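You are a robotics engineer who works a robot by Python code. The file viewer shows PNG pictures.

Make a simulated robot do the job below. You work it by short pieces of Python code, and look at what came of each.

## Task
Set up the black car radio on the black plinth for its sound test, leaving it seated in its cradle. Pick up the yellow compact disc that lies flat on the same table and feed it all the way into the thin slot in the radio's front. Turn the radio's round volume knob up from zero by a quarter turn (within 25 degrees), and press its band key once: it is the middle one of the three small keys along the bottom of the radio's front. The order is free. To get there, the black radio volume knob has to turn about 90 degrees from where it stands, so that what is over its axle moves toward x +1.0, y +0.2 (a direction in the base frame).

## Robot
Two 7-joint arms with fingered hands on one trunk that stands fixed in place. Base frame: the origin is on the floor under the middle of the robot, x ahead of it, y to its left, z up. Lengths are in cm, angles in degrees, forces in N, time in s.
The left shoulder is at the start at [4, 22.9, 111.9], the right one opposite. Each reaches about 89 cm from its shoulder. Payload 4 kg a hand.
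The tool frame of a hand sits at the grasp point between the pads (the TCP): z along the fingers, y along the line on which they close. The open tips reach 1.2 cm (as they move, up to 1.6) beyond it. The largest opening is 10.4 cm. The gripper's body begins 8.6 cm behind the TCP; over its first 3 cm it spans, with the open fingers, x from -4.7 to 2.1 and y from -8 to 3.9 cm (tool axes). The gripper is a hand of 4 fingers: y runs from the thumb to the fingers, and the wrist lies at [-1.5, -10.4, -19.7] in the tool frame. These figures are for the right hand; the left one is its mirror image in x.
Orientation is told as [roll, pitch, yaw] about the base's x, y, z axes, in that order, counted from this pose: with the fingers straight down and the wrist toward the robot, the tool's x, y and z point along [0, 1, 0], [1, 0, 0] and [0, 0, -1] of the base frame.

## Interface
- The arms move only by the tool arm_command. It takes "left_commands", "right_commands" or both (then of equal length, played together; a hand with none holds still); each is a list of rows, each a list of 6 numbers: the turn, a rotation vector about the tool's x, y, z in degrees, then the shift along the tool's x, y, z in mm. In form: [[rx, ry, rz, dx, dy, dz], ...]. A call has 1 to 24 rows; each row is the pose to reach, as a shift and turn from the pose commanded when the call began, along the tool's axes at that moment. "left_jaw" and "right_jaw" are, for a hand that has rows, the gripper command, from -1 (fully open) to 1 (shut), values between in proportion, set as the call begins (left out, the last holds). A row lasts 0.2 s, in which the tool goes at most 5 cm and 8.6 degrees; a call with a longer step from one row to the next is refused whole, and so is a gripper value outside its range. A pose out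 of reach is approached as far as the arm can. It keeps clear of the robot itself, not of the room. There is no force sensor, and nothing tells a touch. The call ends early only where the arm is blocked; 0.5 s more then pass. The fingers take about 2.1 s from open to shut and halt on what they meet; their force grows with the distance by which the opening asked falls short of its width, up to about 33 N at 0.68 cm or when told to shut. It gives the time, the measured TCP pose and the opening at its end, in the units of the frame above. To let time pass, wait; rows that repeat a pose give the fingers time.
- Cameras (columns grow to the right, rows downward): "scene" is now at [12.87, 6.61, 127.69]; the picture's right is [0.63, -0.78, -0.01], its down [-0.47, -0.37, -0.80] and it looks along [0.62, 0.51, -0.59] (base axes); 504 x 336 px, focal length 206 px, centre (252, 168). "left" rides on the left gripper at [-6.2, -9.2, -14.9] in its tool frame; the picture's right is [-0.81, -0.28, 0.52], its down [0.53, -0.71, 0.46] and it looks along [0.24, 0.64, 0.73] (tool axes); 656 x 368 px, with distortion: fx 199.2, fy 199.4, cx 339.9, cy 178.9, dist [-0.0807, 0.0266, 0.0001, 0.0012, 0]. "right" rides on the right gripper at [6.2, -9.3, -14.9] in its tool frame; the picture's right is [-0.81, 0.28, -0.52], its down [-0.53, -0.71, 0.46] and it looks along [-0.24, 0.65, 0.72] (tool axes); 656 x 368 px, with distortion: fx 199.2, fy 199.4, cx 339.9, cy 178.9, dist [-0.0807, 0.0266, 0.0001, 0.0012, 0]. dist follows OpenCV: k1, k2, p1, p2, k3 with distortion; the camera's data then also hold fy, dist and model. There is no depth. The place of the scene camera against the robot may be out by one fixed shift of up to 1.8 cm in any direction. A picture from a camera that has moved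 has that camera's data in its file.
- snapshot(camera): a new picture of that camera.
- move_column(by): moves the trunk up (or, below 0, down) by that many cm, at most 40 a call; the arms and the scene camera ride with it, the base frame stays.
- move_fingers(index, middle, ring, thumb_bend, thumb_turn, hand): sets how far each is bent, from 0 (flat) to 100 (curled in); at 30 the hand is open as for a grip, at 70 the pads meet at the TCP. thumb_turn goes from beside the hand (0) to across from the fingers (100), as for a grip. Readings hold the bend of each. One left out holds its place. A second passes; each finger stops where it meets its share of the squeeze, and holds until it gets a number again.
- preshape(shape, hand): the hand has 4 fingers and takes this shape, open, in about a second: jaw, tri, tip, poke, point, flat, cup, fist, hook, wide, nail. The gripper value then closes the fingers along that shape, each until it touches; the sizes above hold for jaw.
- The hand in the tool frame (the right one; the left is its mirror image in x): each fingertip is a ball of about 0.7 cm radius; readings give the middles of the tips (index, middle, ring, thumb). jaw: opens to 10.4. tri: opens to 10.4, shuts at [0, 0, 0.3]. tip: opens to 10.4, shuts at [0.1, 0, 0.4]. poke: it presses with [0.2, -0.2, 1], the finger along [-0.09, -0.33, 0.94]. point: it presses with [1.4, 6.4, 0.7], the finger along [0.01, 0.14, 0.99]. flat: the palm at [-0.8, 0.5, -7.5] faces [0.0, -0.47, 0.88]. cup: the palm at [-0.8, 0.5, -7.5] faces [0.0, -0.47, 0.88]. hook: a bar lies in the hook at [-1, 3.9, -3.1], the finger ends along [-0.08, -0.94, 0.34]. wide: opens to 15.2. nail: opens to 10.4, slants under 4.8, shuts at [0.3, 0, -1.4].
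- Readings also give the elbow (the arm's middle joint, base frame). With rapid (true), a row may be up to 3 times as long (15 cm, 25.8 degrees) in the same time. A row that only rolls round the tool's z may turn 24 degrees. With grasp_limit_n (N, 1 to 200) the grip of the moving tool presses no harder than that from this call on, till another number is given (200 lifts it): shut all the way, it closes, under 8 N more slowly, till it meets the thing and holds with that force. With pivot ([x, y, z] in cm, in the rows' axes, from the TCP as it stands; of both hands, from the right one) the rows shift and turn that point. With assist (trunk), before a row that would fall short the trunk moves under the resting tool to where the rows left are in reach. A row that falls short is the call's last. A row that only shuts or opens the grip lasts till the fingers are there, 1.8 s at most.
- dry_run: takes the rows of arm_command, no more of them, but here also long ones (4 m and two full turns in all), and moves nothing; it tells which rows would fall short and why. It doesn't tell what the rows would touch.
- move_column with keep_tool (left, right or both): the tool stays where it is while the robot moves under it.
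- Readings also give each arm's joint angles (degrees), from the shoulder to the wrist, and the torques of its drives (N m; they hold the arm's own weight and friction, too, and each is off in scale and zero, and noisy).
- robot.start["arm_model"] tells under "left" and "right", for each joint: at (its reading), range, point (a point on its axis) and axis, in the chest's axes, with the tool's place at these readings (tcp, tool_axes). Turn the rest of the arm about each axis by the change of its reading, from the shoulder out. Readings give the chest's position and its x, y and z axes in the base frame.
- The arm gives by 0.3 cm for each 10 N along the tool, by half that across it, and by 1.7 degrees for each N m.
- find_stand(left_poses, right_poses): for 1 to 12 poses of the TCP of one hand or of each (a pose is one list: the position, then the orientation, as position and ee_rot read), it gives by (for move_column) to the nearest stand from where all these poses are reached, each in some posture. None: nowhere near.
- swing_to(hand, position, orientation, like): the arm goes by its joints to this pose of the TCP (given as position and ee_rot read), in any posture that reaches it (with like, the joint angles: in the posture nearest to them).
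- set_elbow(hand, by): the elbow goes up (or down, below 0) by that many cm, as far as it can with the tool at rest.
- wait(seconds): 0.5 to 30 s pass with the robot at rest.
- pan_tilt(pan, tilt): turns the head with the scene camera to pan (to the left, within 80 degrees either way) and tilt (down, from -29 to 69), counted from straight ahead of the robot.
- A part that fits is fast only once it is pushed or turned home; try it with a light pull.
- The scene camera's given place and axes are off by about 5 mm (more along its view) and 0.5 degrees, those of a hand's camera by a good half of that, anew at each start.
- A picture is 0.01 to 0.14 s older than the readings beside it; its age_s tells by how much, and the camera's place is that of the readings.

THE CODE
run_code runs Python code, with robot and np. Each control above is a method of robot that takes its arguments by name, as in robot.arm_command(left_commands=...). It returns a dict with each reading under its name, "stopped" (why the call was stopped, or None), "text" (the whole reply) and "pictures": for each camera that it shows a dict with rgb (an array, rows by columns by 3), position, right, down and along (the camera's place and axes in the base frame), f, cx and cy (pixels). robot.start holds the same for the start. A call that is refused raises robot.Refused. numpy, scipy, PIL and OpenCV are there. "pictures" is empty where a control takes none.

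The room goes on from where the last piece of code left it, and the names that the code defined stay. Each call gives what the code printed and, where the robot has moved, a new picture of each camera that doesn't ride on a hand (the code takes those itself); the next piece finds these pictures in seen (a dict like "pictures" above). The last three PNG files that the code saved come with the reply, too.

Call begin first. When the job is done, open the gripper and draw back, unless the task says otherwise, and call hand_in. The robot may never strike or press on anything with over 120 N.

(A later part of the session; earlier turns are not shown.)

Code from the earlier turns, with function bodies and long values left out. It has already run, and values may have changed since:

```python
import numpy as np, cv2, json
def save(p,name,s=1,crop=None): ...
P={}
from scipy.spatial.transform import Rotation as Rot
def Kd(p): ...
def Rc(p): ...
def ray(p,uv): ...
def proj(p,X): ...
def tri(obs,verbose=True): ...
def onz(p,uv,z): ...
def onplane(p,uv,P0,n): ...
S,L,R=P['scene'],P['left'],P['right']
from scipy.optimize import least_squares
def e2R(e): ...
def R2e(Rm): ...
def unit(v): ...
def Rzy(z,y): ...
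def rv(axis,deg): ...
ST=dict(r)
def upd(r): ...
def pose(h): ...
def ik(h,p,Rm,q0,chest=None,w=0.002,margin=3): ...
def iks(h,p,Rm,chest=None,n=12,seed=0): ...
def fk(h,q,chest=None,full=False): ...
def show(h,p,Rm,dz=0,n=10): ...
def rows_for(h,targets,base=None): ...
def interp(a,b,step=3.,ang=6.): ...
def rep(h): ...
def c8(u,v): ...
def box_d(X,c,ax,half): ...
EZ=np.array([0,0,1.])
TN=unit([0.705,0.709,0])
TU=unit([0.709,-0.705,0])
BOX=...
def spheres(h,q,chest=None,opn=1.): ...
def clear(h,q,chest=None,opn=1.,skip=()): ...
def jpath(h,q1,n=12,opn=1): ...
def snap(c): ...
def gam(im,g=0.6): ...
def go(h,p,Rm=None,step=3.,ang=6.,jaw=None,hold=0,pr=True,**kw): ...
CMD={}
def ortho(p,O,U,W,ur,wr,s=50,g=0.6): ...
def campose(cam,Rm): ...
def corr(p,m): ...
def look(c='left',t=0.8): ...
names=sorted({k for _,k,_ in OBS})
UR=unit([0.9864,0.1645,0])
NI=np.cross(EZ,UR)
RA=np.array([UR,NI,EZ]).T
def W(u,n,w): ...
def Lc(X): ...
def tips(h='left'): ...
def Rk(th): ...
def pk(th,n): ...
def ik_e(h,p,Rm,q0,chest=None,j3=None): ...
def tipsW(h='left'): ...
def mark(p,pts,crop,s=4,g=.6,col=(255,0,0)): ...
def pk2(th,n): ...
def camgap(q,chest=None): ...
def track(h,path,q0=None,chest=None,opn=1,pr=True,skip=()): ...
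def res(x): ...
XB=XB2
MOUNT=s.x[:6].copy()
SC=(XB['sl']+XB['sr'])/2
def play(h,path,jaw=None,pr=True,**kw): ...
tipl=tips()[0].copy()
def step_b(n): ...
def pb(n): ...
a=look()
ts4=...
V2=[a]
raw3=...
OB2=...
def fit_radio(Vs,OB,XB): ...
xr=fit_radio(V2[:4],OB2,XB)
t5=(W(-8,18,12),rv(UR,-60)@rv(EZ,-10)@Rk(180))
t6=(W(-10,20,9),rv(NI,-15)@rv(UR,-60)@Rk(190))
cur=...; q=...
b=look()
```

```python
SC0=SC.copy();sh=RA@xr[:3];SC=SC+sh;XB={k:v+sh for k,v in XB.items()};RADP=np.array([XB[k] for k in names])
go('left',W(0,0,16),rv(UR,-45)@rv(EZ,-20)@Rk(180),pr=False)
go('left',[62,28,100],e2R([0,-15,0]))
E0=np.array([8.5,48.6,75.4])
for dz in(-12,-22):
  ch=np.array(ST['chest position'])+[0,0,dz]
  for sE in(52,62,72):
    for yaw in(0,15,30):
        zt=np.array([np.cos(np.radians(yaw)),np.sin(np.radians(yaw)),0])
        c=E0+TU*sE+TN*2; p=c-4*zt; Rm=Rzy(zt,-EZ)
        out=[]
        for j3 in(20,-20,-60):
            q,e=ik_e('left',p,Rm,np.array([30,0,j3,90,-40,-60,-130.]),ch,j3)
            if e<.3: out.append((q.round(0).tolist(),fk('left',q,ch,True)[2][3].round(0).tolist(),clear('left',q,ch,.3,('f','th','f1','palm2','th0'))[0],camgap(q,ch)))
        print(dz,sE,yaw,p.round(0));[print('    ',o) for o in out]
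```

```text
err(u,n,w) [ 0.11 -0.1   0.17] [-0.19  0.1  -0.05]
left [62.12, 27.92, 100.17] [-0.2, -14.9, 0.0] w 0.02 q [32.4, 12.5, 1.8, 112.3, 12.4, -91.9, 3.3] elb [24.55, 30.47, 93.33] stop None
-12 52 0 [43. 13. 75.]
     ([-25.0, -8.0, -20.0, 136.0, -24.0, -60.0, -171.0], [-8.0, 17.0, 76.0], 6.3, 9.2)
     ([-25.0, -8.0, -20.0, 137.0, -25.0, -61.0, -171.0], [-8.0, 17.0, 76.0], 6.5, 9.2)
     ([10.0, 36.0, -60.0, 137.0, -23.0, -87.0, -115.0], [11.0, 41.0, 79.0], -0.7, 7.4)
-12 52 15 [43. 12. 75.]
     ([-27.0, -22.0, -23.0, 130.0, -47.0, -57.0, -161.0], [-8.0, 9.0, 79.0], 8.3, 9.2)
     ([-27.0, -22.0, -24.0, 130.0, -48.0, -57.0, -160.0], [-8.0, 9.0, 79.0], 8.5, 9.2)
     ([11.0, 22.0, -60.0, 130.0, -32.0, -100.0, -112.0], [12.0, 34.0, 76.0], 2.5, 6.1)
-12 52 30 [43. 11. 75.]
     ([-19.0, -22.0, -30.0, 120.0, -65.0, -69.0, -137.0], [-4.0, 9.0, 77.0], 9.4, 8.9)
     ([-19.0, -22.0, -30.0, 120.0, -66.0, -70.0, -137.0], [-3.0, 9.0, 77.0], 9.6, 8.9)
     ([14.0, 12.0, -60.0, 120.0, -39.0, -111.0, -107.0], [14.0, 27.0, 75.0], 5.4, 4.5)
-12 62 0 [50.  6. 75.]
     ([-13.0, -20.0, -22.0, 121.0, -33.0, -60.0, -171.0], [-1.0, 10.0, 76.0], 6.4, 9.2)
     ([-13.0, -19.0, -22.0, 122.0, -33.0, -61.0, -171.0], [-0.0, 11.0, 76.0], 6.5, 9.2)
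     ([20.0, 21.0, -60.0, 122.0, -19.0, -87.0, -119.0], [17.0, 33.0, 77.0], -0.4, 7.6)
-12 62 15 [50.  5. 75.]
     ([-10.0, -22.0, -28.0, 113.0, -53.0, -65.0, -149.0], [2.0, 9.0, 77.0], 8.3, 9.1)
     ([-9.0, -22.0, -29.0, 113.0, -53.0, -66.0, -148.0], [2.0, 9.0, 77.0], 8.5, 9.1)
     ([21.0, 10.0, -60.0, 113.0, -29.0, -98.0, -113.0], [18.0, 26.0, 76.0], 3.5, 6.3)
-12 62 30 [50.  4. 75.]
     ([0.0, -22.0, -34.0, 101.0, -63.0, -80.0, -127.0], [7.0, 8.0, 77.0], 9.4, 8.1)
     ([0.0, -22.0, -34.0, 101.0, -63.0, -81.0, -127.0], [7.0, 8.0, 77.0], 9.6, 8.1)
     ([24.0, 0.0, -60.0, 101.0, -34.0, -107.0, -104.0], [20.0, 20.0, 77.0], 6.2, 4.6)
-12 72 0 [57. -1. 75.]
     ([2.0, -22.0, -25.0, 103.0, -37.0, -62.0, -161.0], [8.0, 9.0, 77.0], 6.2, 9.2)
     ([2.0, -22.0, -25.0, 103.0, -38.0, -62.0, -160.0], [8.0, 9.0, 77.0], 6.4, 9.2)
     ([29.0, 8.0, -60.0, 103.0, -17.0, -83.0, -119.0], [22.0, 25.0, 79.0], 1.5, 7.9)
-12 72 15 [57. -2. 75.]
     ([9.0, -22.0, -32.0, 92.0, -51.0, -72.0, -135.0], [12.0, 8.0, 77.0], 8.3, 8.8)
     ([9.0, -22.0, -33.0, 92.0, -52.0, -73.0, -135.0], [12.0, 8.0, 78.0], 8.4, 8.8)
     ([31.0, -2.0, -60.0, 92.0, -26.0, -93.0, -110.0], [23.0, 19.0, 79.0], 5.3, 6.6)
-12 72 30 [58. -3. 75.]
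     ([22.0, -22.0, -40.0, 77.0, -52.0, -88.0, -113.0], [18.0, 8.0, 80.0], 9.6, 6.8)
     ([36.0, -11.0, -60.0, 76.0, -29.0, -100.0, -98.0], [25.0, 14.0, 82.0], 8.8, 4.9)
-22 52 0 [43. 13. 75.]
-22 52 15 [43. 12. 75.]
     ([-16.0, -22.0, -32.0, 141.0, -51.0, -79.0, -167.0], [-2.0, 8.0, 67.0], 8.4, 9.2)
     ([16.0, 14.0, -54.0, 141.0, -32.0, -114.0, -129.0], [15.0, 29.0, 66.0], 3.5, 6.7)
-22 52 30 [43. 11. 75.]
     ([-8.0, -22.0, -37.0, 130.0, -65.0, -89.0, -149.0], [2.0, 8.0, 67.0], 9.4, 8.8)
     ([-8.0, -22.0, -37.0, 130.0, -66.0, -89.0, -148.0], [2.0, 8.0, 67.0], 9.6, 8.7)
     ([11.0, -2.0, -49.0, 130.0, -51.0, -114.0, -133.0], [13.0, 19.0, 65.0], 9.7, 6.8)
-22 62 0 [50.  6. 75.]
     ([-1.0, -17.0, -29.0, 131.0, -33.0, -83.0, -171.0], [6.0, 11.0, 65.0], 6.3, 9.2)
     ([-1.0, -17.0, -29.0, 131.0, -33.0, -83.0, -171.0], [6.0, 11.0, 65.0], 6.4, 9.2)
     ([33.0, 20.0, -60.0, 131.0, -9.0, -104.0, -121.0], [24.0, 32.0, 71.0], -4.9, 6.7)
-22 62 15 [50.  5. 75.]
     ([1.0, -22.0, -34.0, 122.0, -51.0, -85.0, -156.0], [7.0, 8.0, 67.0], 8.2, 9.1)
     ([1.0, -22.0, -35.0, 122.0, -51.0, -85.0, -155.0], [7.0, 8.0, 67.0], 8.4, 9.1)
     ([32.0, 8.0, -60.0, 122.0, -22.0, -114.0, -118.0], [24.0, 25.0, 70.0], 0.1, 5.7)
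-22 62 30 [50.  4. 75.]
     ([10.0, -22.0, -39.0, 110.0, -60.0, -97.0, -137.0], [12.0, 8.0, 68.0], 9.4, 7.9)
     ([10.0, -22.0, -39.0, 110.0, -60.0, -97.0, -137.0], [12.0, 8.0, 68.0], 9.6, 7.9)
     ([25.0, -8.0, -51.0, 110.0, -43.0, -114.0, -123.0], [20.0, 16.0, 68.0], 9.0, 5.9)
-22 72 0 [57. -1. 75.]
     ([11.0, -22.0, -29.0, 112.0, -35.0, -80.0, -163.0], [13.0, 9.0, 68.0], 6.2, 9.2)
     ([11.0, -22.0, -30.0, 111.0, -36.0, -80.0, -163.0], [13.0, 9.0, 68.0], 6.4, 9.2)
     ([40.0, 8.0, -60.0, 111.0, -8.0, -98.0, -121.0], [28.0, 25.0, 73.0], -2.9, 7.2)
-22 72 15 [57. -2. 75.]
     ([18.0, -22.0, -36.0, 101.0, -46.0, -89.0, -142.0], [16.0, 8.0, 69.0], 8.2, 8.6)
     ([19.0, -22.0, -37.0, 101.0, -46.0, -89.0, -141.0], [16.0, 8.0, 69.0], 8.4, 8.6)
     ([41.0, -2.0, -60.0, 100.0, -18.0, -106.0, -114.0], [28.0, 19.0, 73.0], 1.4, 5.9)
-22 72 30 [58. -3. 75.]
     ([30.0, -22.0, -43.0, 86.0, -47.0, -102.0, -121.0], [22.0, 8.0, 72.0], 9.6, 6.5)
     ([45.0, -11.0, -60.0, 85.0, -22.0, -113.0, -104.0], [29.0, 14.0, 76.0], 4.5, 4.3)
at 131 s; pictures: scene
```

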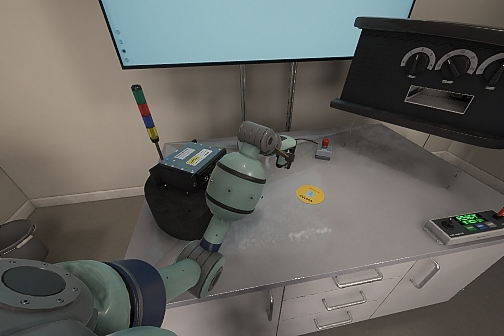

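```python
DV=[look()];save(gam(DV[0]['rgb'],.8),'l.png',2)
Rd=e2R([0,-15,0])
for cz in(108,104,100):
    ch=np.array([1.48,0,cz]);print(cz)
    q=track('left',[(np.array([72,24,86.]),Rd),(np.array([81.3,23.7,75.7]),Rd),(np.array([70,12,75.7]),Rd),(np.array([59.5,0.7,75.7]),Rd)],chest=ch,opn=0,skip=('f','th','f1'))
    print(fk('left',q,ch,True)[2][3])
```

```text
108
[72. 24. 86.] [ 43.   7.  -4.  88.   7. -78.   4.] 0.01 (3.6, 'fore0', 'table') cg 9.2
[81. 24. 76.] [ 53.   5.  -5.  48.   6. -48.   1.] 0.03 (3.9, 'th0', 'table') cg 9.2
[70. 12. 76.] [ 32.  -4. -11.  85.  -8. -66.  12.] 0.02 (3.9, 'th0', 'table') cg 9.2
[60.  1. 76.] [ 19. -14. -23. 101. -24. -74.  20.] 0.01 (4.3, 'th0', 'table') cg 9.2
[17.59 13.61 77.61]
104
[72. 24. 86.] [ 47.   8.  -4.  89.   7. -82.   4.] 0.01 (1.5, 'fore0', 'table') cg 9.1
[81. 24. 76.] [ 55.   5.  -5.  53.   6. -54.   2.] 0.03 (3.9, 'th0', 'table') cg 9.2
[70. 12. 76.] [ 36.  -4. -12.  88.  -7. -72.  12.] 0.02 (2.0, 'fore0', 'table') cg 9.2
[60.  1. 76.] [ 24. -13. -25. 104. -22. -81.  21.] 0.01 (4.3, 'th0', 'table') cg 9.2
[19.9  14.14 74.59]
100
[72. 24. 86.] [ 51.   8.  -4.  89.   8. -87.   4.] 0.01 (-0.3, 'fore0', 'table') cg 9.1
[81. 24. 76.] [ 57.   5.  -5.  55.   6. -59.   2.] 0.02 (2.5, 'fore0', 'table') cg 9.2
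[70. 12. 76.] [ 39.  -3. -12.  90.  -6. -78.  13.] 0.02 (-0.1, 'fore0.25', 'table') cg 9.2
[60.  1. 76.] [ 29. -12. -26. 106. -20. -88.  21.] 0.01 (4.3, 'th0', 'table') cg 9.2
[22.4  14.48 71.98]
at 132 s; pictures: scene, l.png
```

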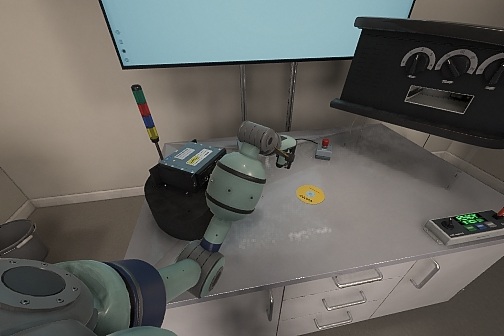

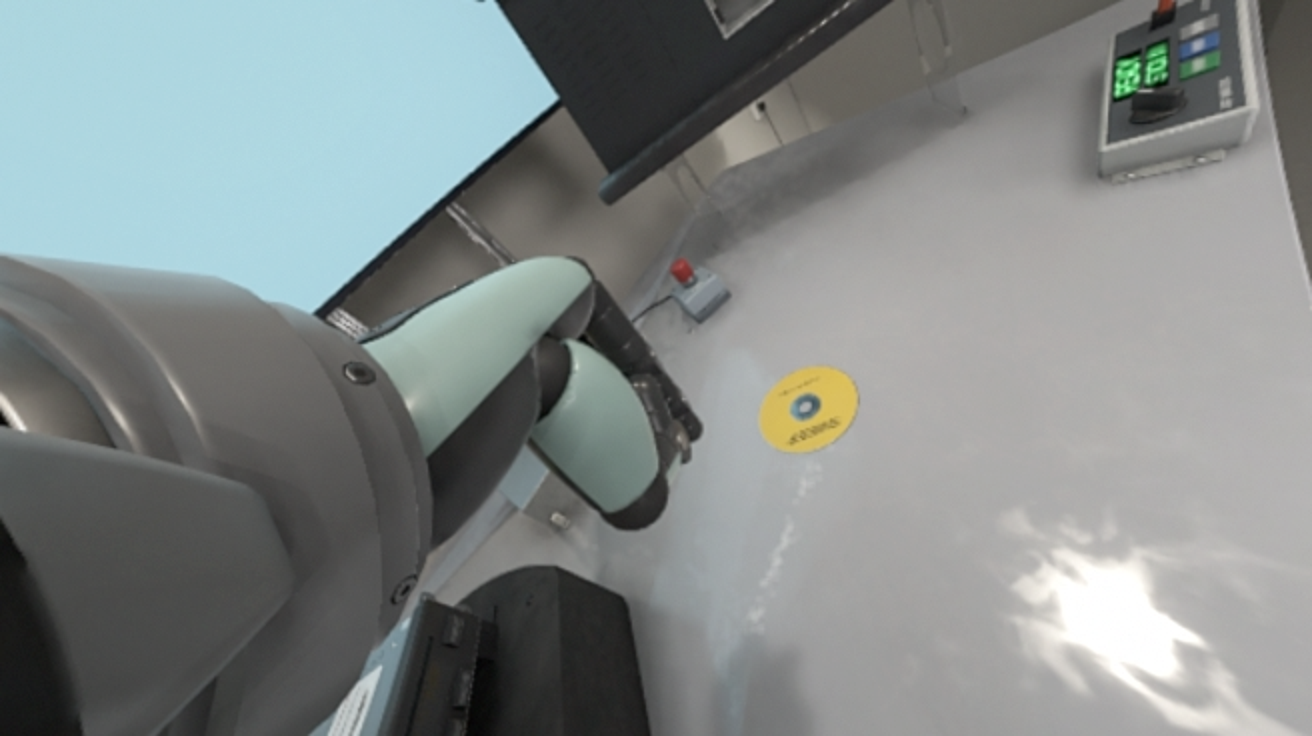

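```python
ch=np.array([1.48,0,113.])
q=track('left',[(np.array([72,24,92.]),Rd),(np.array([76,26,82.]),Rd),(np.array([81.3,23.7,75.7]),Rd),(np.array([70,12,75.7]),Rd),(np.array([59.5,0.7,75.7]),Rd)],chest=ch,opn=0,skip=('f','th','f1','th0'))
go('left',[70,26,102],Rd,pr=False)
r=upd(robot.move_column(by=-7));CMD.clear();rep('left');print(ST['chest position'])
r=upd(robot.set_elbow(hand='left',by=5));rep('left')
go('left',[78,31,86],Rd);DV.append(look())
go('left',[79,27,80],Rd);DV.append(look())
save(np.vstack([gam(v['rgb'],.8) for v in DV[1:]]),'l.png',2)
```

```text
[72. 24. 92.] [ 44.   7.  -4.  89.   7. -79.   4.] 0.01 (9.0, 'fore0', 'table') cg 9.2
[76. 26. 82.] [ 42.   8.  -4.  71.   8. -60.   1.] 0.01 (8.4, 'fore0', 'table') cg 9.2
[81. 24. 76.] [ 53.   4.  -5.  40.   6. -40.   0.] 0.03 (5.4, 'palm2', 'table') cg 9.2
[70. 12. 76.] [ 29.  -6.  -9.  80. -10. -58.  11.] 0.02 (5.3, 'palm2', 'table') cg 9.2
[60.  1. 76.] [ 15. -16. -20.  96. -27. -65.  19.] 0.01 (5.3, 'palm2', 'table') cg 9.2
err(u,n,w) [ 0.27 -0.2   0.45] [-0.1   0.2  -0.03]
left [70.1, 25.89, 95.39] [-0.2, -15.0, 0.0] w 0.02 q [44.8, 12.5, -5.4, 93.7, 11.7, -84.5, 6.2] elb [30.0, 29.96, 91.09] stop None
[1.48, -0.08, 113.19]
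left [70.19, 25.76, 95.43] [-0.1, -14.9, 0.0] w 0.02 q [51.4, 31.8, -28.7, 93.6, 27.5, -77.4, 27.0] elb [29.06, 39.72, 96.22] stop None
err(u,n,w) [-0.01 -0.07 -0.03] [-0.19  0.1  -0.15]
left [78.0, 30.93, 85.97] [-0.2, -14.9, -0.1] w 0.02 q [53.5, 27.0, -29.7, 64.7, 29.5, -55.1, 14.4] elb [30.85, 37.21, 96.26] stop None
err(u,n,w) [-0.02  0.11 -0.18] [-0.1   0.1  -0.13]
left [78.96, 27.1, 79.82] [-0.1, -14.9, -0.1] w 0.02 q [51.8, 21.0, -31.4, 57.1, 23.8, -47.5, 16.9] elb [31.22, 33.65, 94.67] stop None
at 140 s; pictures: scene, l.png
```

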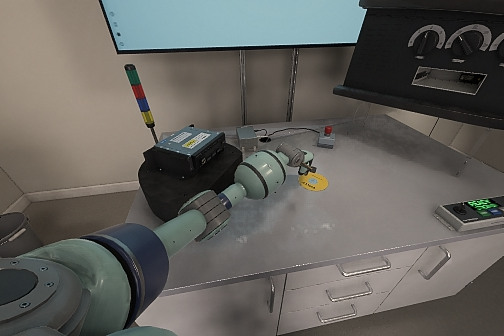

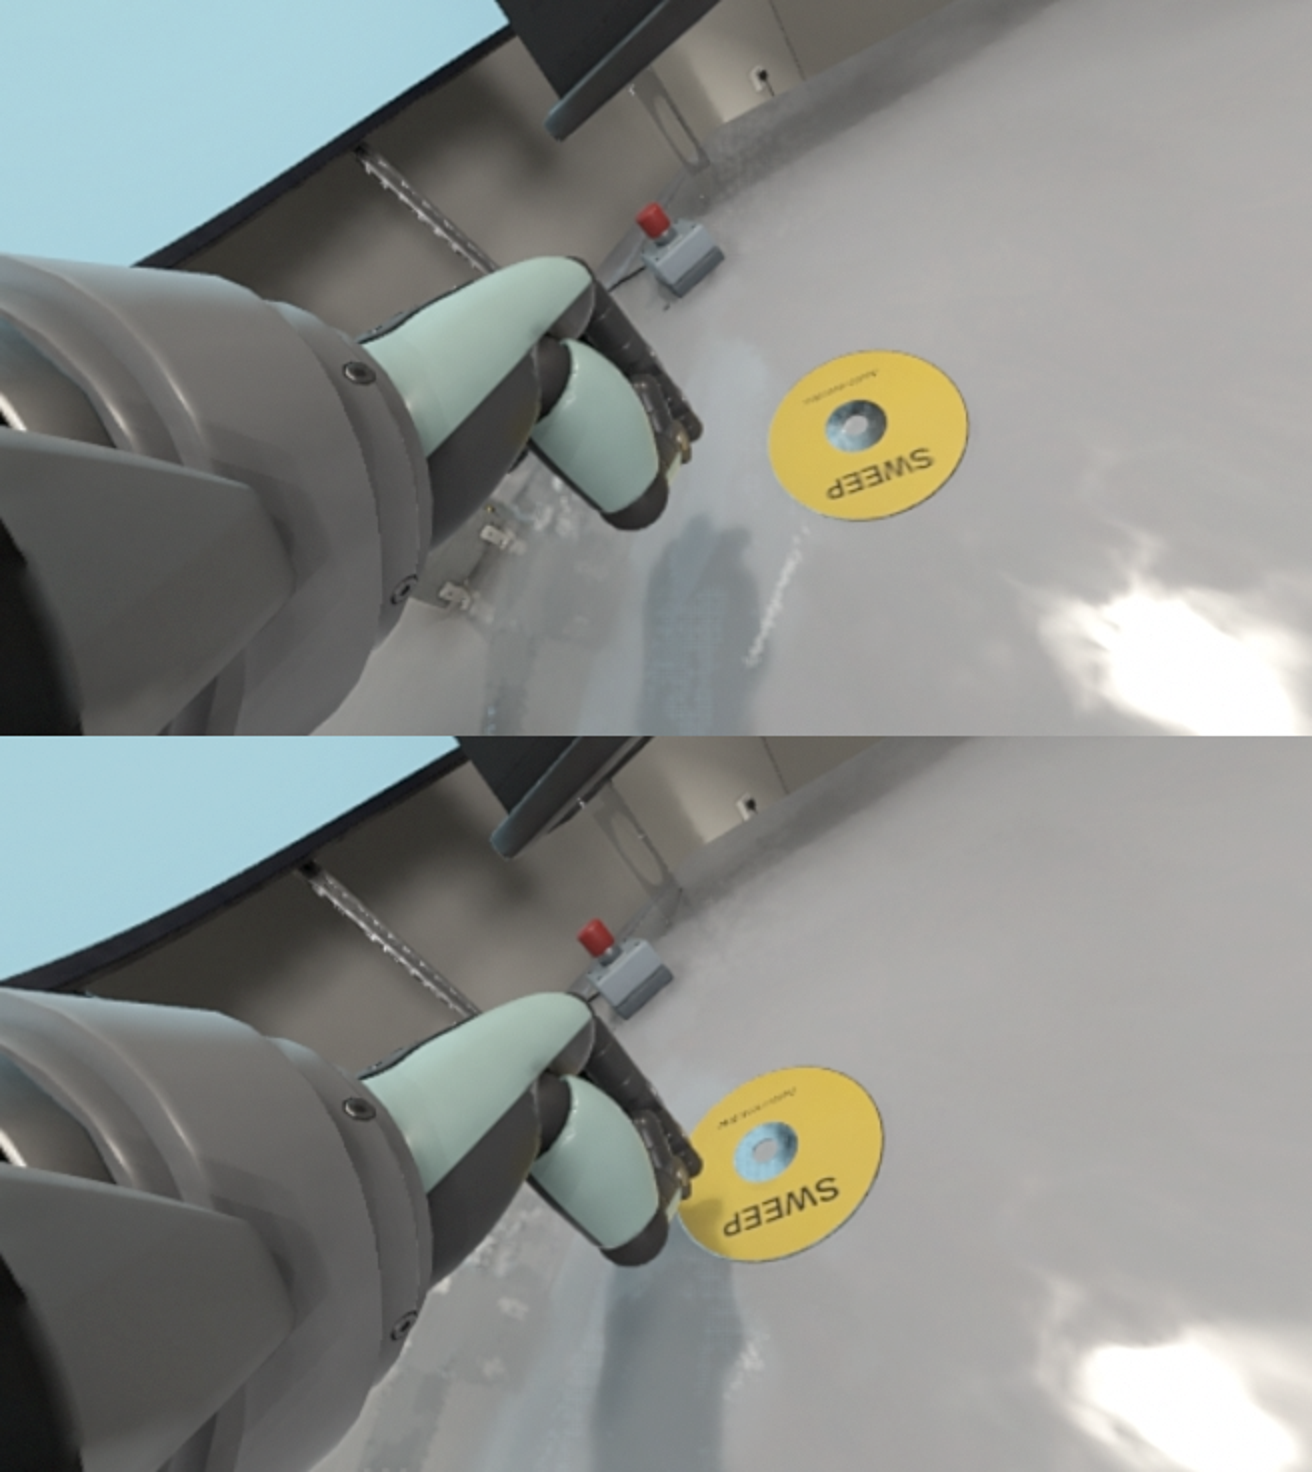

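```python
def yel(p):
    im=p['rgb'].astype(np.float32);return ((im[...,0]+im[...,1])/2-im[...,2])/(im.mean(-1)+20)
def ycont(p,up=4):
    y=yel(p);y4=cv2.resize(y,None,fx=up,fy=up,interpolation=cv2.INTER_CUBIC)
    hi=np.median(y[y>0.35]);m=(y4>hi*0.5).astype(np.uint8)
    cs,_=cv2.findContours(m,cv2.RETR_EXTERNAL,cv2.CHAIN_APPROX_NONE);c=max(cs,key=cv2.contourArea)[:,0,:].astype(float)
    return ((c+.5)/up-.5)[::4]
def rays(p,uv):
    K,d=Kd(p);x=cv2.undistortPointsIter(np.array(uv,float)[:,None,:],K,d,None,None,(3,100,1e-9))[:,0]
    v=np.c_[x,np.ones(len(x))]@Rc(p).T;return np.array(p['position']),v/np.linalg.norm(v,axis=1)[:,None]
def circ_res(o,v,c,n,r):
    t=((c-o)@n)/(v@n);X=o+v*t[:,None];return (np.linalg.norm(X-c,axis=1)-r)/t*200
RS=[rays(corr(v,MOUNT),ycont(v)) for v in DV]
f=lambda x:np.concatenate([circ_res(o,v,x[:3],unit([x[4],x[5],1]),x[3]) for o,v in RS])
s=least_squares(f,[81.3,23.7,75.4,6,0,0],loss='cauchy',f_scale=.4);print(s.x,np.degrees(s.x[4:]),np.median(np.abs(s.fun)))
for o,v in RS:
    s1=least_squares(lambda x:circ_res(o,v,x[:3],EZ,s.x[3]),s.x[:3],loss='cauchy',f_scale=.4);print(s1.x,np.median(np.abs(s1.fun)))
DC=s.x[:3].copy();RD=s.x[3]
save(np.hstack([ortho(corr(v,MOUNT),DC,np.array([1.,0,0]),np.array([0,1.,0]),(-7,7),(-7,7),s=40,g=1) for v in DV[1:]]),'o1.png')
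```

```text
[81.03 24.03 75.67  6.   -0.01  0.  ] [-0.6   0.21] 0.16165271603916614
[81.55 23.92 75.32] 0.09915112896033561
[80.97 24.03 75.76] 0.15519851497565734
[80.97 24.02 75.75] 0.20467746058968705
at 140 s; pictures: o1.png
```

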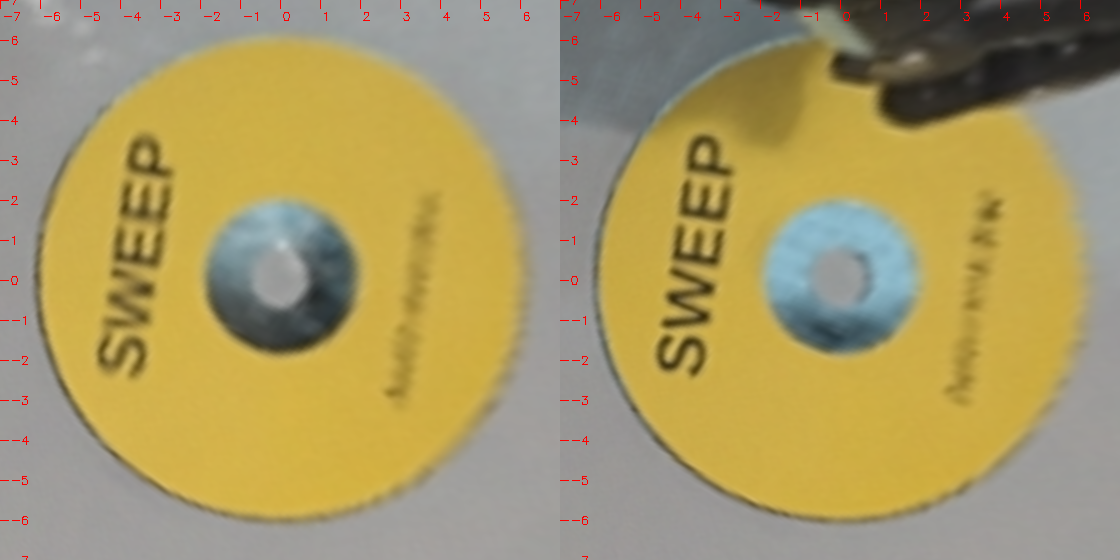

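```python
DC=np.array([81.0,24.05,75.7])
def fit_disc(v,c0,n=EZ,free=False,pr=True):
    o,vv=rays(corr(v,MOUNT),ycont(v))
    s1=least_squares(lambda x:circ_res(o,vv,np.array([x[0],x[1],c0[2]]) if not free else x[:3],n,6.0),c0,loss='cauchy',f_scale=.4)
    if pr: print('disc',s1.x,'inl',np.mean(np.abs(s1.fun)<.6).round(2),len(s1.fun))
    return s1.x
fp=DC+TN*1.9
def pf(xy,z): return np.array([xy[0],xy[1],z])-Rd@tipl,Rd
go('left',*pf(fp,77.5),pr=False);print(tipsW()[0],ST['left_joint torques'])
for z in(76.6,76.25,75.95):
    go('left',*pf(fp,z),step=.4,hold=1,pr=False);print(z,tipsW()[0],tips()[0],ST['left_joint torques'])
a=look(t=.5);fit_disc(a,DC)
go('left',*pf(fp-6*TN,75.95),step=.7,pr=False);print(tipsW()[0],tips()[0],ST['left_joint torques'])
b=look(t=.5);fit_disc(b,DC-6*TN)
save(np.hstack([mark(v,[],(250,140,450,300),s=3,g=1) for v in(a,b)]),'l.png')
```

```text
[82.44 25.51 77.45] [23.46, 1.28, 3.07, 7.12, -0.06, 0.82, 0.12]
76.6 [82.37 25.47 76.81] [-0.21 -0.01  0.32] [21.49, 1.1, 2.86, 5.65, -0.04, 0.4, 0.04]
err(u,n,w) [-0.05  0.05  0.54] [-0.29 -0.4   0.02]
76.25 [82.42 25.45 76.89] [-0.19  0.07  0.28] [18.29, 0.88, 2.06, 4.54, 0.03, -0.2, 0.04]
err(u,n,w) [ 0.17 -0.02  0.7 ] [-0.19 -0.7  -0.05]
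75.95 [82.59 25.42 76.73] [-0.19  0.    0.28] [15.53, 0.4, 1.51, 3.59, 0.2, -0.63, 0.01]
disc [81.14 24.03 75.7 ] inl 0.48 507
err(u,n,w) [ 0.14 -0.03  0.68] [ 0.  -1.   0.1]
[78.71 21.15 76.76] [-0.19  0.38  0.34] [13.81, 0.4, 1.88, 2.96, 0.45, -1.05, -0.11]
disc [77.38 20.1  75.7 ] inl 0.42 459
at 146 s; pictures: scene, l.png
```

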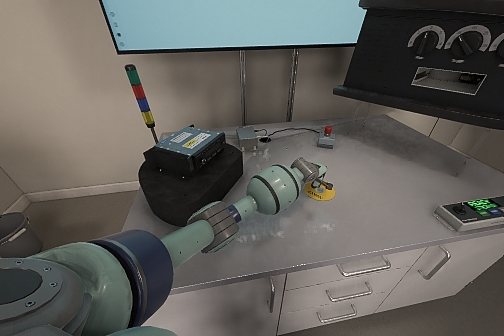

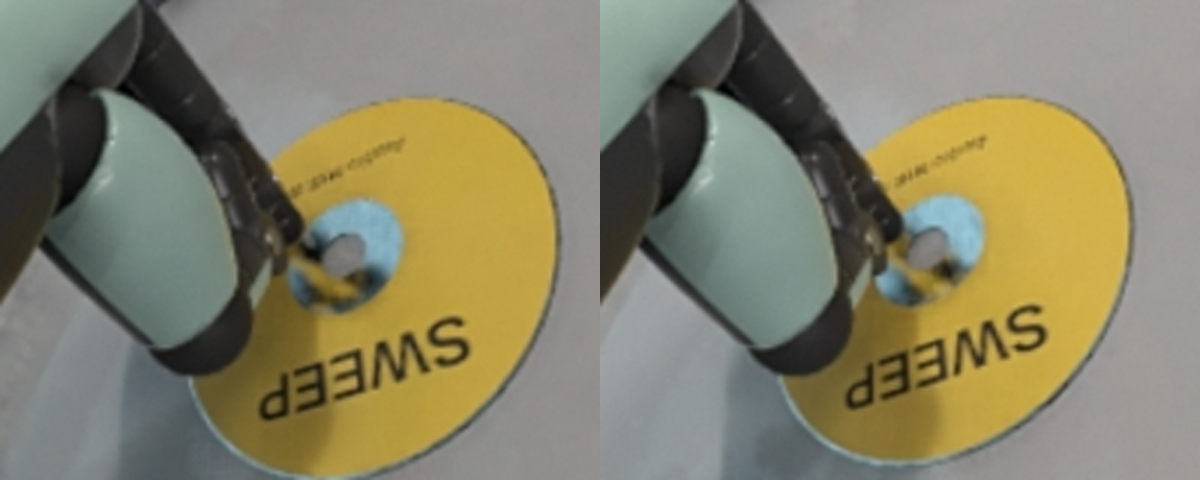

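```python
for v in (a,b):
    o,vv=rays(corr(v,MOUNT),ycont(v))
    for z in(75.7,76.1):
        s1=least_squares(lambda x:circ_res(o,vv,np.array([x[0],x[1],z]),EZ,x[2]),[*onz(corr(v,MOUNT),(362,224),z)[:2],6],loss='cauchy',f_scale=.4);print(z,s1.x,np.mean(np.abs(s1.fun)<.6))
go('left',*pf(fp-6*TN,76.4),step=.7,pr=False);print(tipsW()[0],tips()[0],ST['left_joint torques'])
for dd in(13,21):
    go('left',*pf(fp-dd*TN,76.4),step=.8,pr=False);print(tipsW()[0],tips()[0],ST['left_joint torques'])
c=look(t=.5);rep('left')
save(gam(c['rgb'],.8),'l.png',2)
```

```text
75.7 [81.17 24.05  6.03] 0.5384615384615384
76.1 [80.8  23.91  5.85] 0.5384615384615384
75.7 [77.46 20.13  6.07] 0.5686274509803921
76.1 [77.08 19.97  5.88] 0.5686274509803921
[77.76 21.04 76.66] [-0.24 -0.47  0.18] [18.23, 1.13, 3.09, 5.05, 0.11, 0.03, -0.02]
[73.21 16.14 76.49] [-0.33 -0.15  0.39] [16.48, -0.17, 3.23, 5.05, 0.35, -0.11, 0.0]
[67.5  10.59 76.68] [-0.19 -0.07  0.29] [12.47, -1.17, 2.38, 4.65, 0.57, -0.38, 0.02]
left [67.48, 10.76, 76.94] [-0.2, -15.6, 0.1] w 0.02 q [35.5, 14.8, -38.0, 87.8, 0.2, -64.9, 40.4] elb [25.77, 29.9, 86.83] stop None
at 152 s; pictures: scene, l.png
```

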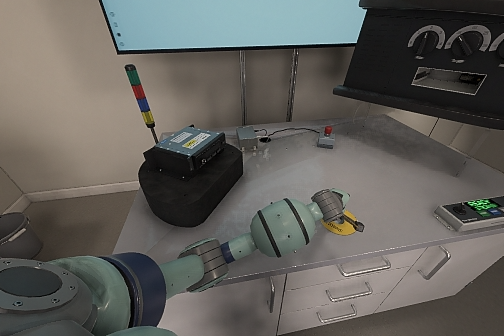

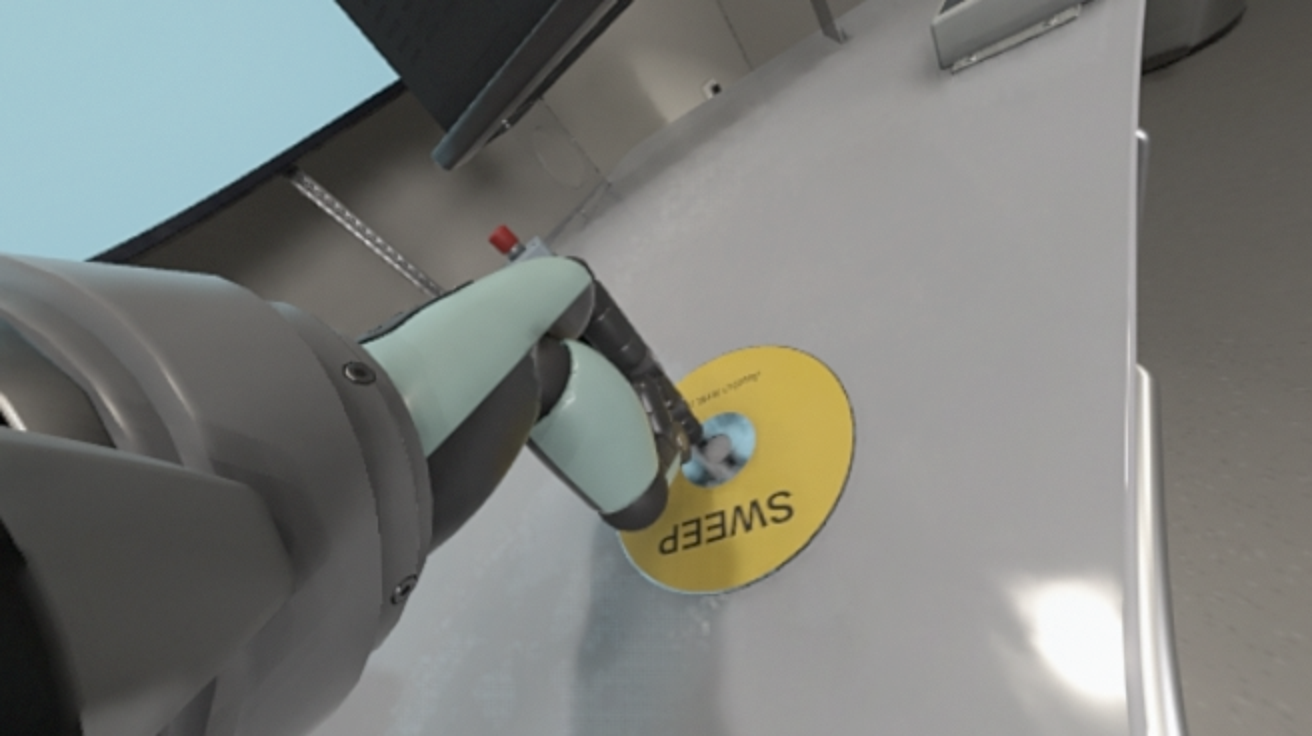

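```python
cc=corr(c,MOUNT);ZT=75.85
def TL(X): X=np.array(X);return np.stack([(X-E0)@TU,(X-E0)@TN,X[...,2]],-1)
for uv in[(1126,650),(1126,480),(1129,300),(1139,60),(1142,650),(1137,300)]: print(uv,TL(onz(cc,np.array(uv)/2-.25,ZT)))
d0=onz(cc,(719/2,449/2),ZT+.12);print('disc',d0,TL(d0))
sc=seen['scene']
print(TL(tri([(P['s0_30'],(470/1.7,413/1.7)),(S,(1215/3,800/3)),(cc,(1140/2,367/2))])))
print(TL(tri([(P['s0_30'],(420/1.7,464/1.7)),(S,(1068/3,828/3))])))
save(ortho(cc,E0*[1,1,0]+EZ*ZT,TU,TN,(60,85),(-5,20),s=35,g=1),'o1.png')
```

```text
(1126, 650) [66.5   0.68 75.85]
(1126, 480) [70.3   0.65 75.85]
(1129, 300) [76.47  0.59 75.85]
(1139, 60) [92.34  0.4  75.85]
(1142, 650) [66.62  0.49 75.85]
(1137, 300) [76.45  0.43 75.85]
disc [66.19  9.54 75.97] [68.46 12.98 75.97]
X [66.05 -8.73 66.86] res px [[-0.7, 0.1], [0.3, 0.9], [-0.6, -2.8]]
[81.23 -0.08 66.86]
X [57.2   1.63 62.66] res px [[0.0, 0.1], [0.0, -0.1]]
[67.65  1.03 62.66]
at 152 s; pictures: o1.png
```

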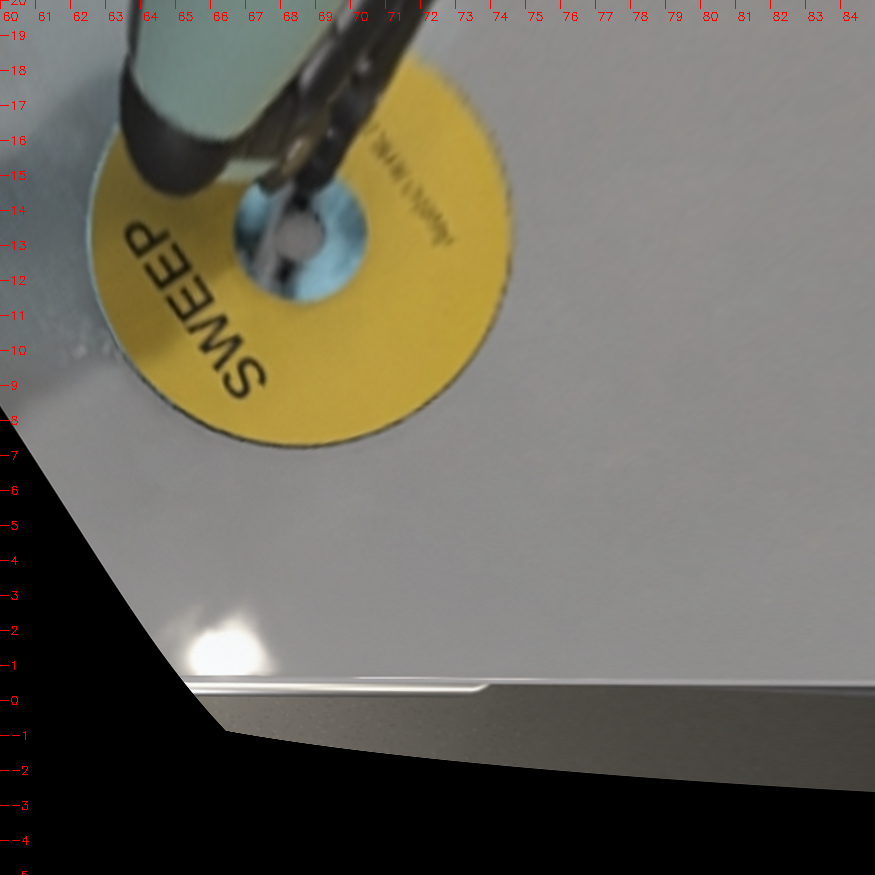

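```python
track('left',[pf(fp-26*TN,76.4),pf(fp-32*TN,76.4)],opn=0,skip=('f','th','f1','th0','palm2'))
def disc_on_table(v):
    o,vv=rays(corr(v,MOUNT),ycont(v));g=tipsW()[0]-1.8*TN if True else None
    s1=least_squares(lambda x:circ_res(o,vv,np.array([x[0],x[1],ZT+.12]),EZ,5.93),g[:2],loss='cauchy',f_scale=.4)
    X=np.r_[s1.x,ZT+.12];print('disc',X,TL(X),np.mean(np.abs(s1.fun)<.6));return X
go('left',*pf(fp-28*TN,76.35),step=.7,pr=False);c=look(t=.5);d1=disc_on_table(c);print(tipsW()[0],ST['left_joint torques'])
more=TL(d1)[1]-2.5;print(more)
assert 2<more<5
go('left',*pf(fp-(28+more)*TN,76.35),step=.4,pr=False);c=look(t=.5);d1=disc_on_table(c);print(tipsW()[0],ST['left_joint torques']);rep('left')
save(ortho(corr(c,MOUNT),E0*[1,1,0]+EZ*(ZT+.06),TU,TN,(58,80),(-6,12),s=35,g=1),'o1.png')
```

```text
[64.  7. 77.] [ 32.  13. -40.  94.  -4. -70.  43.] 0.0 (4.6, 'fore0', 'table') cg 9.2
[60.  3. 77.] [ 29.   9. -44.  99. -10. -76.  46.] 0.0 (4.4, 'fore0', 'table') cg 9.2
disc [61.53  4.55 75.97] [68.66  6.16 75.97] 0.5301204819277109
[62.66  5.57 76.91] [11.07, -1.0, 2.37, 4.09, 0.67, -0.5, -0.05]
3.6583349561374066
disc [58.99  2.07 75.97] [68.62  2.61 75.97] 0.4987951807228916
[59.89  3.06 76.71] [11.2, -1.5, 2.69, 4.21, 0.54, -0.23, -0.02]
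left [60.0, 3.24, 77.04] [-0.3, -15.6, 0.0] w 0.02 q [31.3, 11.4, -46.4, 99.0, -8.5, -75.9, 49.2] elb [23.44, 27.4, 84.52] stop None
at 159 s; pictures: scene, o1.png
```

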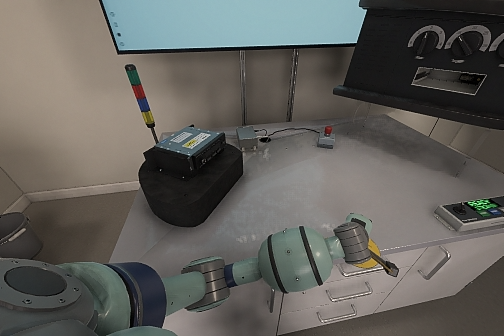

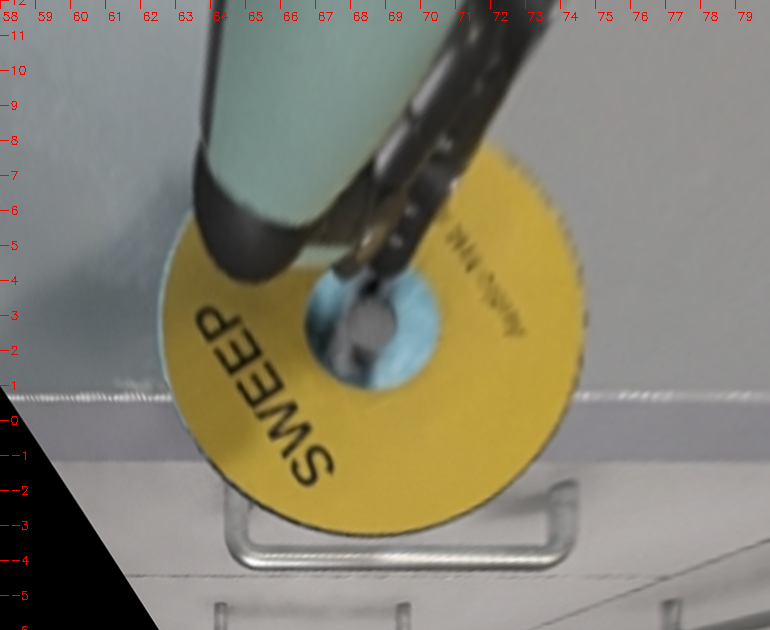

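```python
p,_=CMD['left']
go('left',p+[0,0,2],step=.5,pr=False);c=look(t=.5);d1=disc_on_table(c)
go('left',p+[-3,0,12],pr=False)
r=upd(robot.move_column(by=6));CMD.clear()
r=upd(robot.preshape(shape='tri',hand='left'));upd(robot.wait(seconds=1));print(tips(),ST['left_width'])
for j in(0.4,0.8,0.95,1,0.4):
    go('left',pose('left')[0] if 'left' not in CMD else CMD['left'][0],jaw=j,hold=7,pr=False);print(j,tips()[[0,1,3]].tolist(),ST['left_bend'],ST['left_width'])
print(tips())
for yaw in(15,25):
    zt=np.array([np.cos(np.radians(yaw)),np.sin(np.radians(yaw)),0]);Rg=Rzy(zt,-EZ)
    t=(d1-12*zt+EZ*8,Rg)
    print(yaw);track('left',interp(CMD['left'],t,10,25)+[(d1-10*zt,Rg),(d1-4.7*zt,Rg)],opn=.3,skip=('f','th','f1'))
```

```text
disc [58.89  2.05 75.97] [68.56  2.52 75.97] 0.6839080459770115
[[-0.92  5.8   0.25]
 [ 0.93  5.85  0.39]
 [ 2.56 -0.77 -5.52]
 [-0.03 -5.88  0.19]] 9.73
0.4 [[-0.81, 2.21, 0.34], [0.87, 2.34, 0.37], [0.04, -2.37, 0.32]] [58.0, 58.0, 95.0, 58.0, 100.0] 3.04
0.8 [[-0.93, 1.18, 0.43], [0.86, 1.19, 0.38], [-0.06, -1.31, 0.29]] [65.0, 66.0, 95.0, 66.0, 100.0] 0.93
0.95 [[-0.79, 0.87, 0.37], [0.88, 0.8, 0.44], [0.01, -0.82, 0.24]] [69.0, 69.0, 95.0, 69.0, 100.0] 0.38
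1 [[-0.9, 0.35, 0.42], [0.81, 0.18, 0.27], [-0.06, -0.3, 0.14]] [70.0, 71.0, 100.0, 70.0, 100.0] 0.0
0.4 [[-0.74, 2.26, 0.47], [0.91, 2.26, 0.36], [-0.04, -2.34, 0.37]] [58.0, 58.0, 95.0, 59.0, 100.0] 2.92
[[-0.74  2.26  0.47]
 [ 0.91  2.26  0.36]
 [ 2.48 -0.69 -5.6 ]
 [-0.04 -2.34  0.37]]
15
[56.  3. 93.] [ 46.  14. -55. 112.   4. -99.  32.] 0.01 (13.3, 'fore0', 'plinth') cg 9.2
[54.  2. 92.] [  51.   13.  -64.  110.    7. -101.   17.] 0.0 (14.4, 'fore0', 'plinth') cg 9.2
[53.  1. 90.] [  55.   12.  -74.  108.   10. -103.    3.] 0.0 (16.1, 'fore0', 'plinth') cg 8.9
[51.  1. 89.] [  59.   10.  -84.  106.   12. -105.  -12.] 0.0 (17.3, 'palm2', 'table') cg 8.1
[50.  0. 87.] [  63.    8.  -94.  105.   15. -106.  -26.] 0.0 (16.0, 'palm2', 'table') cg 7.0
[49. -0. 85.] [  66.    5. -104.  105.   17. -107.  -40.] 0.0 (15.1, 'palm2', 'table') cg 5.6
[47. -1. 84.] [  69.    2. -114.  105.   19. -107.  -54.] 0.0 (14.5, 'palm2', 'table') cg 4.2
[49. -1. 76.] [  63.    1. -119.   91.   14.  -96.  -52.] 0.01 (10.8, 'palm2', 'table') cg 5.6
[54.  1. 76.] [  65.    2. -118.   86.   15.  -89.  -55.] 0.0 (6.2, 'palm2', 'table') cg 6.2
25
[56.  2. 93.] [  46.   13.  -54.  111.    5. -100.   33.] 0.01 (13.8, 'fore0', 'plinth') cg 9.2
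[54.  1. 92.] [  51.   11.  -63.  107.    9. -103.   18.] 0.01 (15.5, 'fore0', 'plinth') cg 9.2
[53.  1. 90.] [  56.    9.  -72.  103.   12. -105.    4.] 0.01 (17.7, 'fore0', 'plinth') cg 8.9
[52. -0. 89.] [  59.    6.  -81.  100.   15. -107.  -10.] 0.0 (17.5, 'palm2', 'table') cg 8.1
[51. -1. 87.] [  62.    2.  -90.   97.   18. -109.  -24.] 0.0 (16.4, 'palm2', 'table') cg 6.9
[49. -2. 85.] [  64.   -1. -100.   94.   21. -110.  -38.] 0.0 (15.9, 'palm2', 'table') cg 5.4
[48. -3. 84.] [  66.   -5. -109.   93.   23. -111.  -52.] 0.0 (15.7, 'palm2', 'table') cg 3.9
[50. -2. 76.] [  60.   -6. -115.   80.   19. -100.  -51.] 0.01 (12.0, 'palm2', 'table') cg 5.2
[55.  0. 76.] [  63.   -3. -114.   76.   19.  -93.  -54.] 0.0 (7.0, 'palm2', 'table') cg 5.7
at 178 s; pictures: scene
```

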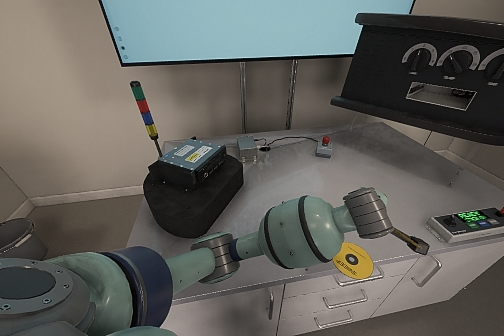

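```python
def Rg_(yaw): return Rzy([np.cos(np.radians(yaw)),np.sin(np.radians(yaw)),0],-EZ)
ch=np.array(ST['chest position']);print(ch)
for yaw in(15,25):
    Rg=Rg_(yaw);zt=Rg[:,2]
    for p in(d1-11*zt+EZ*8,d1-4.7*zt):
        print(yaw,p)
        for j3 in(-30,-45,-60,-80,-100,-130):
            q,e=ik_e('left',p,Rg,np.array([30,0,j3,90,-20,-80,-110.]),ch,j3)
            print('   ',q.round(0),round(e,1),fk('left',q,ch,True)[2][3].round(0),clear('left',q,ch,.3,('f','th','f1','palm2','th0')),camgap(q,ch))
for yaw in(60,70,80):
    Rg=Rg_(yaw);zt=Rg[:,2]
    for n in(-8,0):
        p=W(0,n,0)-4.7*zt
        for j3 in(20,0):
            q,e=ik_e('left',p,Rg,np.array([30,0,j3,90,-50,-80,-130.]),ch,j3)
            print(yaw,n,q.round(0),round(e,1),fk('left',q,ch,True)[2][3].round(0),clear('left',q,ch,.1,('f','th','f1','th0')),camgap(q,ch))
```

```text
[  1.54   0.   118.64]
15 [48.27 -0.8  83.97]
    [  -9.  -22.  -37.  104.  -60.  -68. -136.] 0.0 [ 2.  8. 87.] (17.2, 'palm', 'table') 8.9
    [  -0.  -13.  -45.  104.  -53.  -80. -128.] 0.0 [ 6. 13. 86.] (17.2, 'palm', 'table') 8.3
    [  15.   -1.  -60.  104.  -39.  -95. -114.] 0.0 [15. 20. 86.] (13.3, 'fore0', 'table') 6.6
    [  35.    7.  -80.  104.  -19. -106.  -93.] 0.0 [24. 24. 91.] (10.6, 'fore0', 'table') 4.0
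    [  56.    7. -100.  104.    4. -109.  -70.] 0.0 [32. 24. 99.] (17.2, 'palm', 'table') 3.1
    [  86.   -8. -130.  104.   38.  -95.  -35.] 0.0 [ 38.  16. 114.] (17.2, 'palm', 'table') 6.7
15 [54.35  0.83 75.97]
    [   1.  -18.  -30.   86.  -56.  -60. -125.] 0.0 [ 7. 11. 86.] (8.7, 'palm', 'table') 8.9
    [  10.   -7.  -45.   86.  -45.  -72. -115.] 0.0 [12. 17. 86.] (8.7, 'palm', 'table') 8.2
    [  21.    2.  -60.   86.  -33.  -81. -103.] 0.0 [18. 21. 87.] (8.7, 'palm', 'table') 7.1
    [ 36.   7. -80.  86. -17. -88. -87.] 0.0 [25. 24. 91.] (8.7, 'palm', 'table') 5.9
    [  52.    7. -100.   86.   -0.  -91.  -71.] 0.0 [31. 24. 97.] (8.7, 'palm', 'table') 5.5
    [  74.   -3. -130.   86.   26.  -85.  -45.] 0.0 [ 36.  18. 107.] (8.7, 'palm', 'table') 7.0
25 [48.92 -2.6  83.97]
    [   2.  -22.  -42.   93.  -63.  -82. -120.] 0.1 [ 7.  8. 88.] (18.3, 'palm', 'table') 7.7
    [   4.  -20.  -45.   93.  -60.  -85. -118.] 0.0 [ 9.  9. 87.] (18.4, 'palm', 'table') 7.3
    [  19.   -9.  -60.   93.  -42. -100. -106.] 0.0 [16. 15. 87.] (15.8, 'fore0', 'table') 5.4
    [  38.   -2.  -80.   93.  -17. -111.  -86.] 0.0 [26. 19. 92.] (12.8, 'fore0', 'table') 2.8
    [  58.   -2. -100.   93.   11. -113.  -63.] 0.0 [ 33.  19. 100.] (18.4, 'palm', 'table') 2.8
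    [  87.  -15. -130.   93.   50.  -95.  -32.] 0.0 [ 36.  11. 115.] (18.4, 'palm', 'table') 6.8
25 [54.63  0.06 75.97]
    [   7.  -22.  -31.   76.  -63.  -67. -113.] 0.0 [10.  9. 88.] (9.7, 'palm', 'table') 8.2
    [  14.  -13.  -45.   76.  -50.  -78. -105.] 0.0 [14. 13. 87.] (9.7, 'palm', 'table') 7.3
    [ 24.  -5. -60.  76. -35. -87. -95.] 0.0 [19. 17. 88.] (9.7, 'palm', 'table') 6.2
    [ 38.  -0. -80.  76. -15. -94. -81.] 0.0 [26. 20. 92.] (9.7, 'palm', 'table') 5.0
    [  53.   -0. -100.   76.    5.  -96.  -65.] 0.0 [31. 20. 97.] (9.7, 'palm', 'table') 5.0
    [  73.  -10. -130.   76.   36.  -87.  -42.] 0.0 [ 36.  15. 107.] (9.7, 'palm', 'table') 6.9
60 -8 [  25.  -19.   20.  109.  -55.  -76. -154.] 0.0 [21. 13. 90.] (11.6, 'palm2', 'plinth') 9.1
60 -8 [  21.    4.    0.  109.  -40.  -95. -136.] 0.0 [19. 25. 88.] (9.2, 'fore0', 'table') 8.0
60 0 [  23.   -3.   20.  109.  -40.  -81. -153.] 0.0 [20. 22. 88.] (6.2, 'palm2', 'plinth') 9.1
60 0 [  18.   21.    0.  109.  -23.  -96. -130.] 0.0 [17. 35. 89.] (6.2, 'palm2', 'plinth') 7.7
70 -8 [  30.  -19.   20.  100.  -65.  -79. -142.] 0.0 [23. 12. 92.] (12.6, 'palm2', 'plinth') 8.7
70 -8 [  27.    1.    0.  100.  -48.  -97. -129.] 0.0 [22. 23. 89.] (10.1, 'fore0', 'table') 7.3
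70 0 [  28.   -6.   20.  101.  -52.  -82. -144.] 0.0 [23. 20. 90.] (6.8, 'palm2', 'plinth') 8.7
70 0 [  25.   15.    0.  101.  -34.  -99. -127.] 0.0 [21. 32. 90.] (6.8, 'palm2', 'plinth') 7.2
80 -8 [  36.  -18.   20.   89.  -72.  -84. -129.] 0.0 [26. 13. 94.] (13.3, 'palm2', 'plinth') 7.8
80 -8 [  33.   -1.    0.   89.  -54. -101. -121.] 0.0 [25. 23. 91.] (11.3, 'fore0', 'table') 6.3
80 0 [  34.   -7.   20.   91.  -61.  -86. -133.] 0.0 [26. 20. 92.] (7.3, 'palm2', 'plinth') 8.1
80 0 [  31.   12.    0.   91.  -42. -101. -121.] 0.0 [24. 30. 91.] (7.3, 'palm2', 'plinth') 6.4
at 178 s; pictures: none, as the robot has not moved
```

```python
Rg=Rg_(20);zt=Rg[:,2]
mid=(np.array([56,2,90.]),Rzy([1,0.1,-1],[0.1,-1,0]))
t=(d1-9*zt+EZ*8,Rg)
path=interp(CMD['left'],mid)+interp(mid,t)
track('left',path[::5]+[t],opn=.3)
print(robot.dry_run(left_commands=rows_for('left',path[::2][:23]+[t],CMD['left']))['text'])
play('left',path)
r=upd(robot.set_elbow(hand='left',by=-15));CMD.clear();rep('left');print(camgap(ST['left_joint angles']))
c=look();save(gam(c['rgb'],.8),'l.png',2)
```

```text
[57.  3. 94.] [ 41.  14. -48. 115.   1. -94.  44.] 0.0 (12.5, 'fore0', 'plinth') cg 9.2
[57.  3. 93.] [ 43.  23. -56. 117.   8. -78.  26.] 0.01 (10.1, 'fore0', 'plinth') cg 9.2
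[56.  2. 91.] [ 49.  31. -64. 117.  17. -63.   4.] 0.02 (10.5, 'fore0', 'plinth') cg 9.2
[56.  2. 90.] [ 57.  34. -74. 115.  28. -56. -20.] 0.02 (12.6, 'f', 'table') cg 9.1
[54.  1. 88.] [ 65.  24. -86. 113.  26. -76. -31.] 0.01 (10.0, 'f', 'table') cg 8.2
[52. -0. 86.] [ 69.  12. -99. 107.  24. -92. -42.] 0.01 (8.2, 'f', 'table') cg 6.5
[50. -1. 84.] [  70.    0. -112.   97.   23. -105.  -54.] 0.01 (7.2, 'f', 'table') cg 4.5
[50. -1. 84.] [  70.    0. -112.   97.   23. -105.  -54.] 0.0 (7.2, 'f', 'table') cg 4.5
every row is in reach
left fingertips at the last pose, as now bent (base frame): [[50.5, -0.3, 81.7], [51.1, -1.9, 81.7], [46.0, -5.4, 84.7], [50.7, -1.0, 86.4]]
err(u,n,w) [-0.07 -0.19 -0.01] [ 0.17 -0.47 -0.1 ]
left [50.4, -1.23, 83.96] [-180.0, 89.5, 19.9] w 2.92 q [70.5, -0.5, -113.1, 96.6, 23.4, -104.1, -52.8] elb [35.81, 19.68, 106.32] stop None
left [50.37, -1.2, 83.94] [133.0, 89.9, -27.1] w 2.93 q [36.1, 2.6, -77.0, 96.5, -18.9, -105.6, -91.7] elb [24.93, 21.51, 91.31] stop None
4.0
at 187 s; pictures: scene, l.png
```

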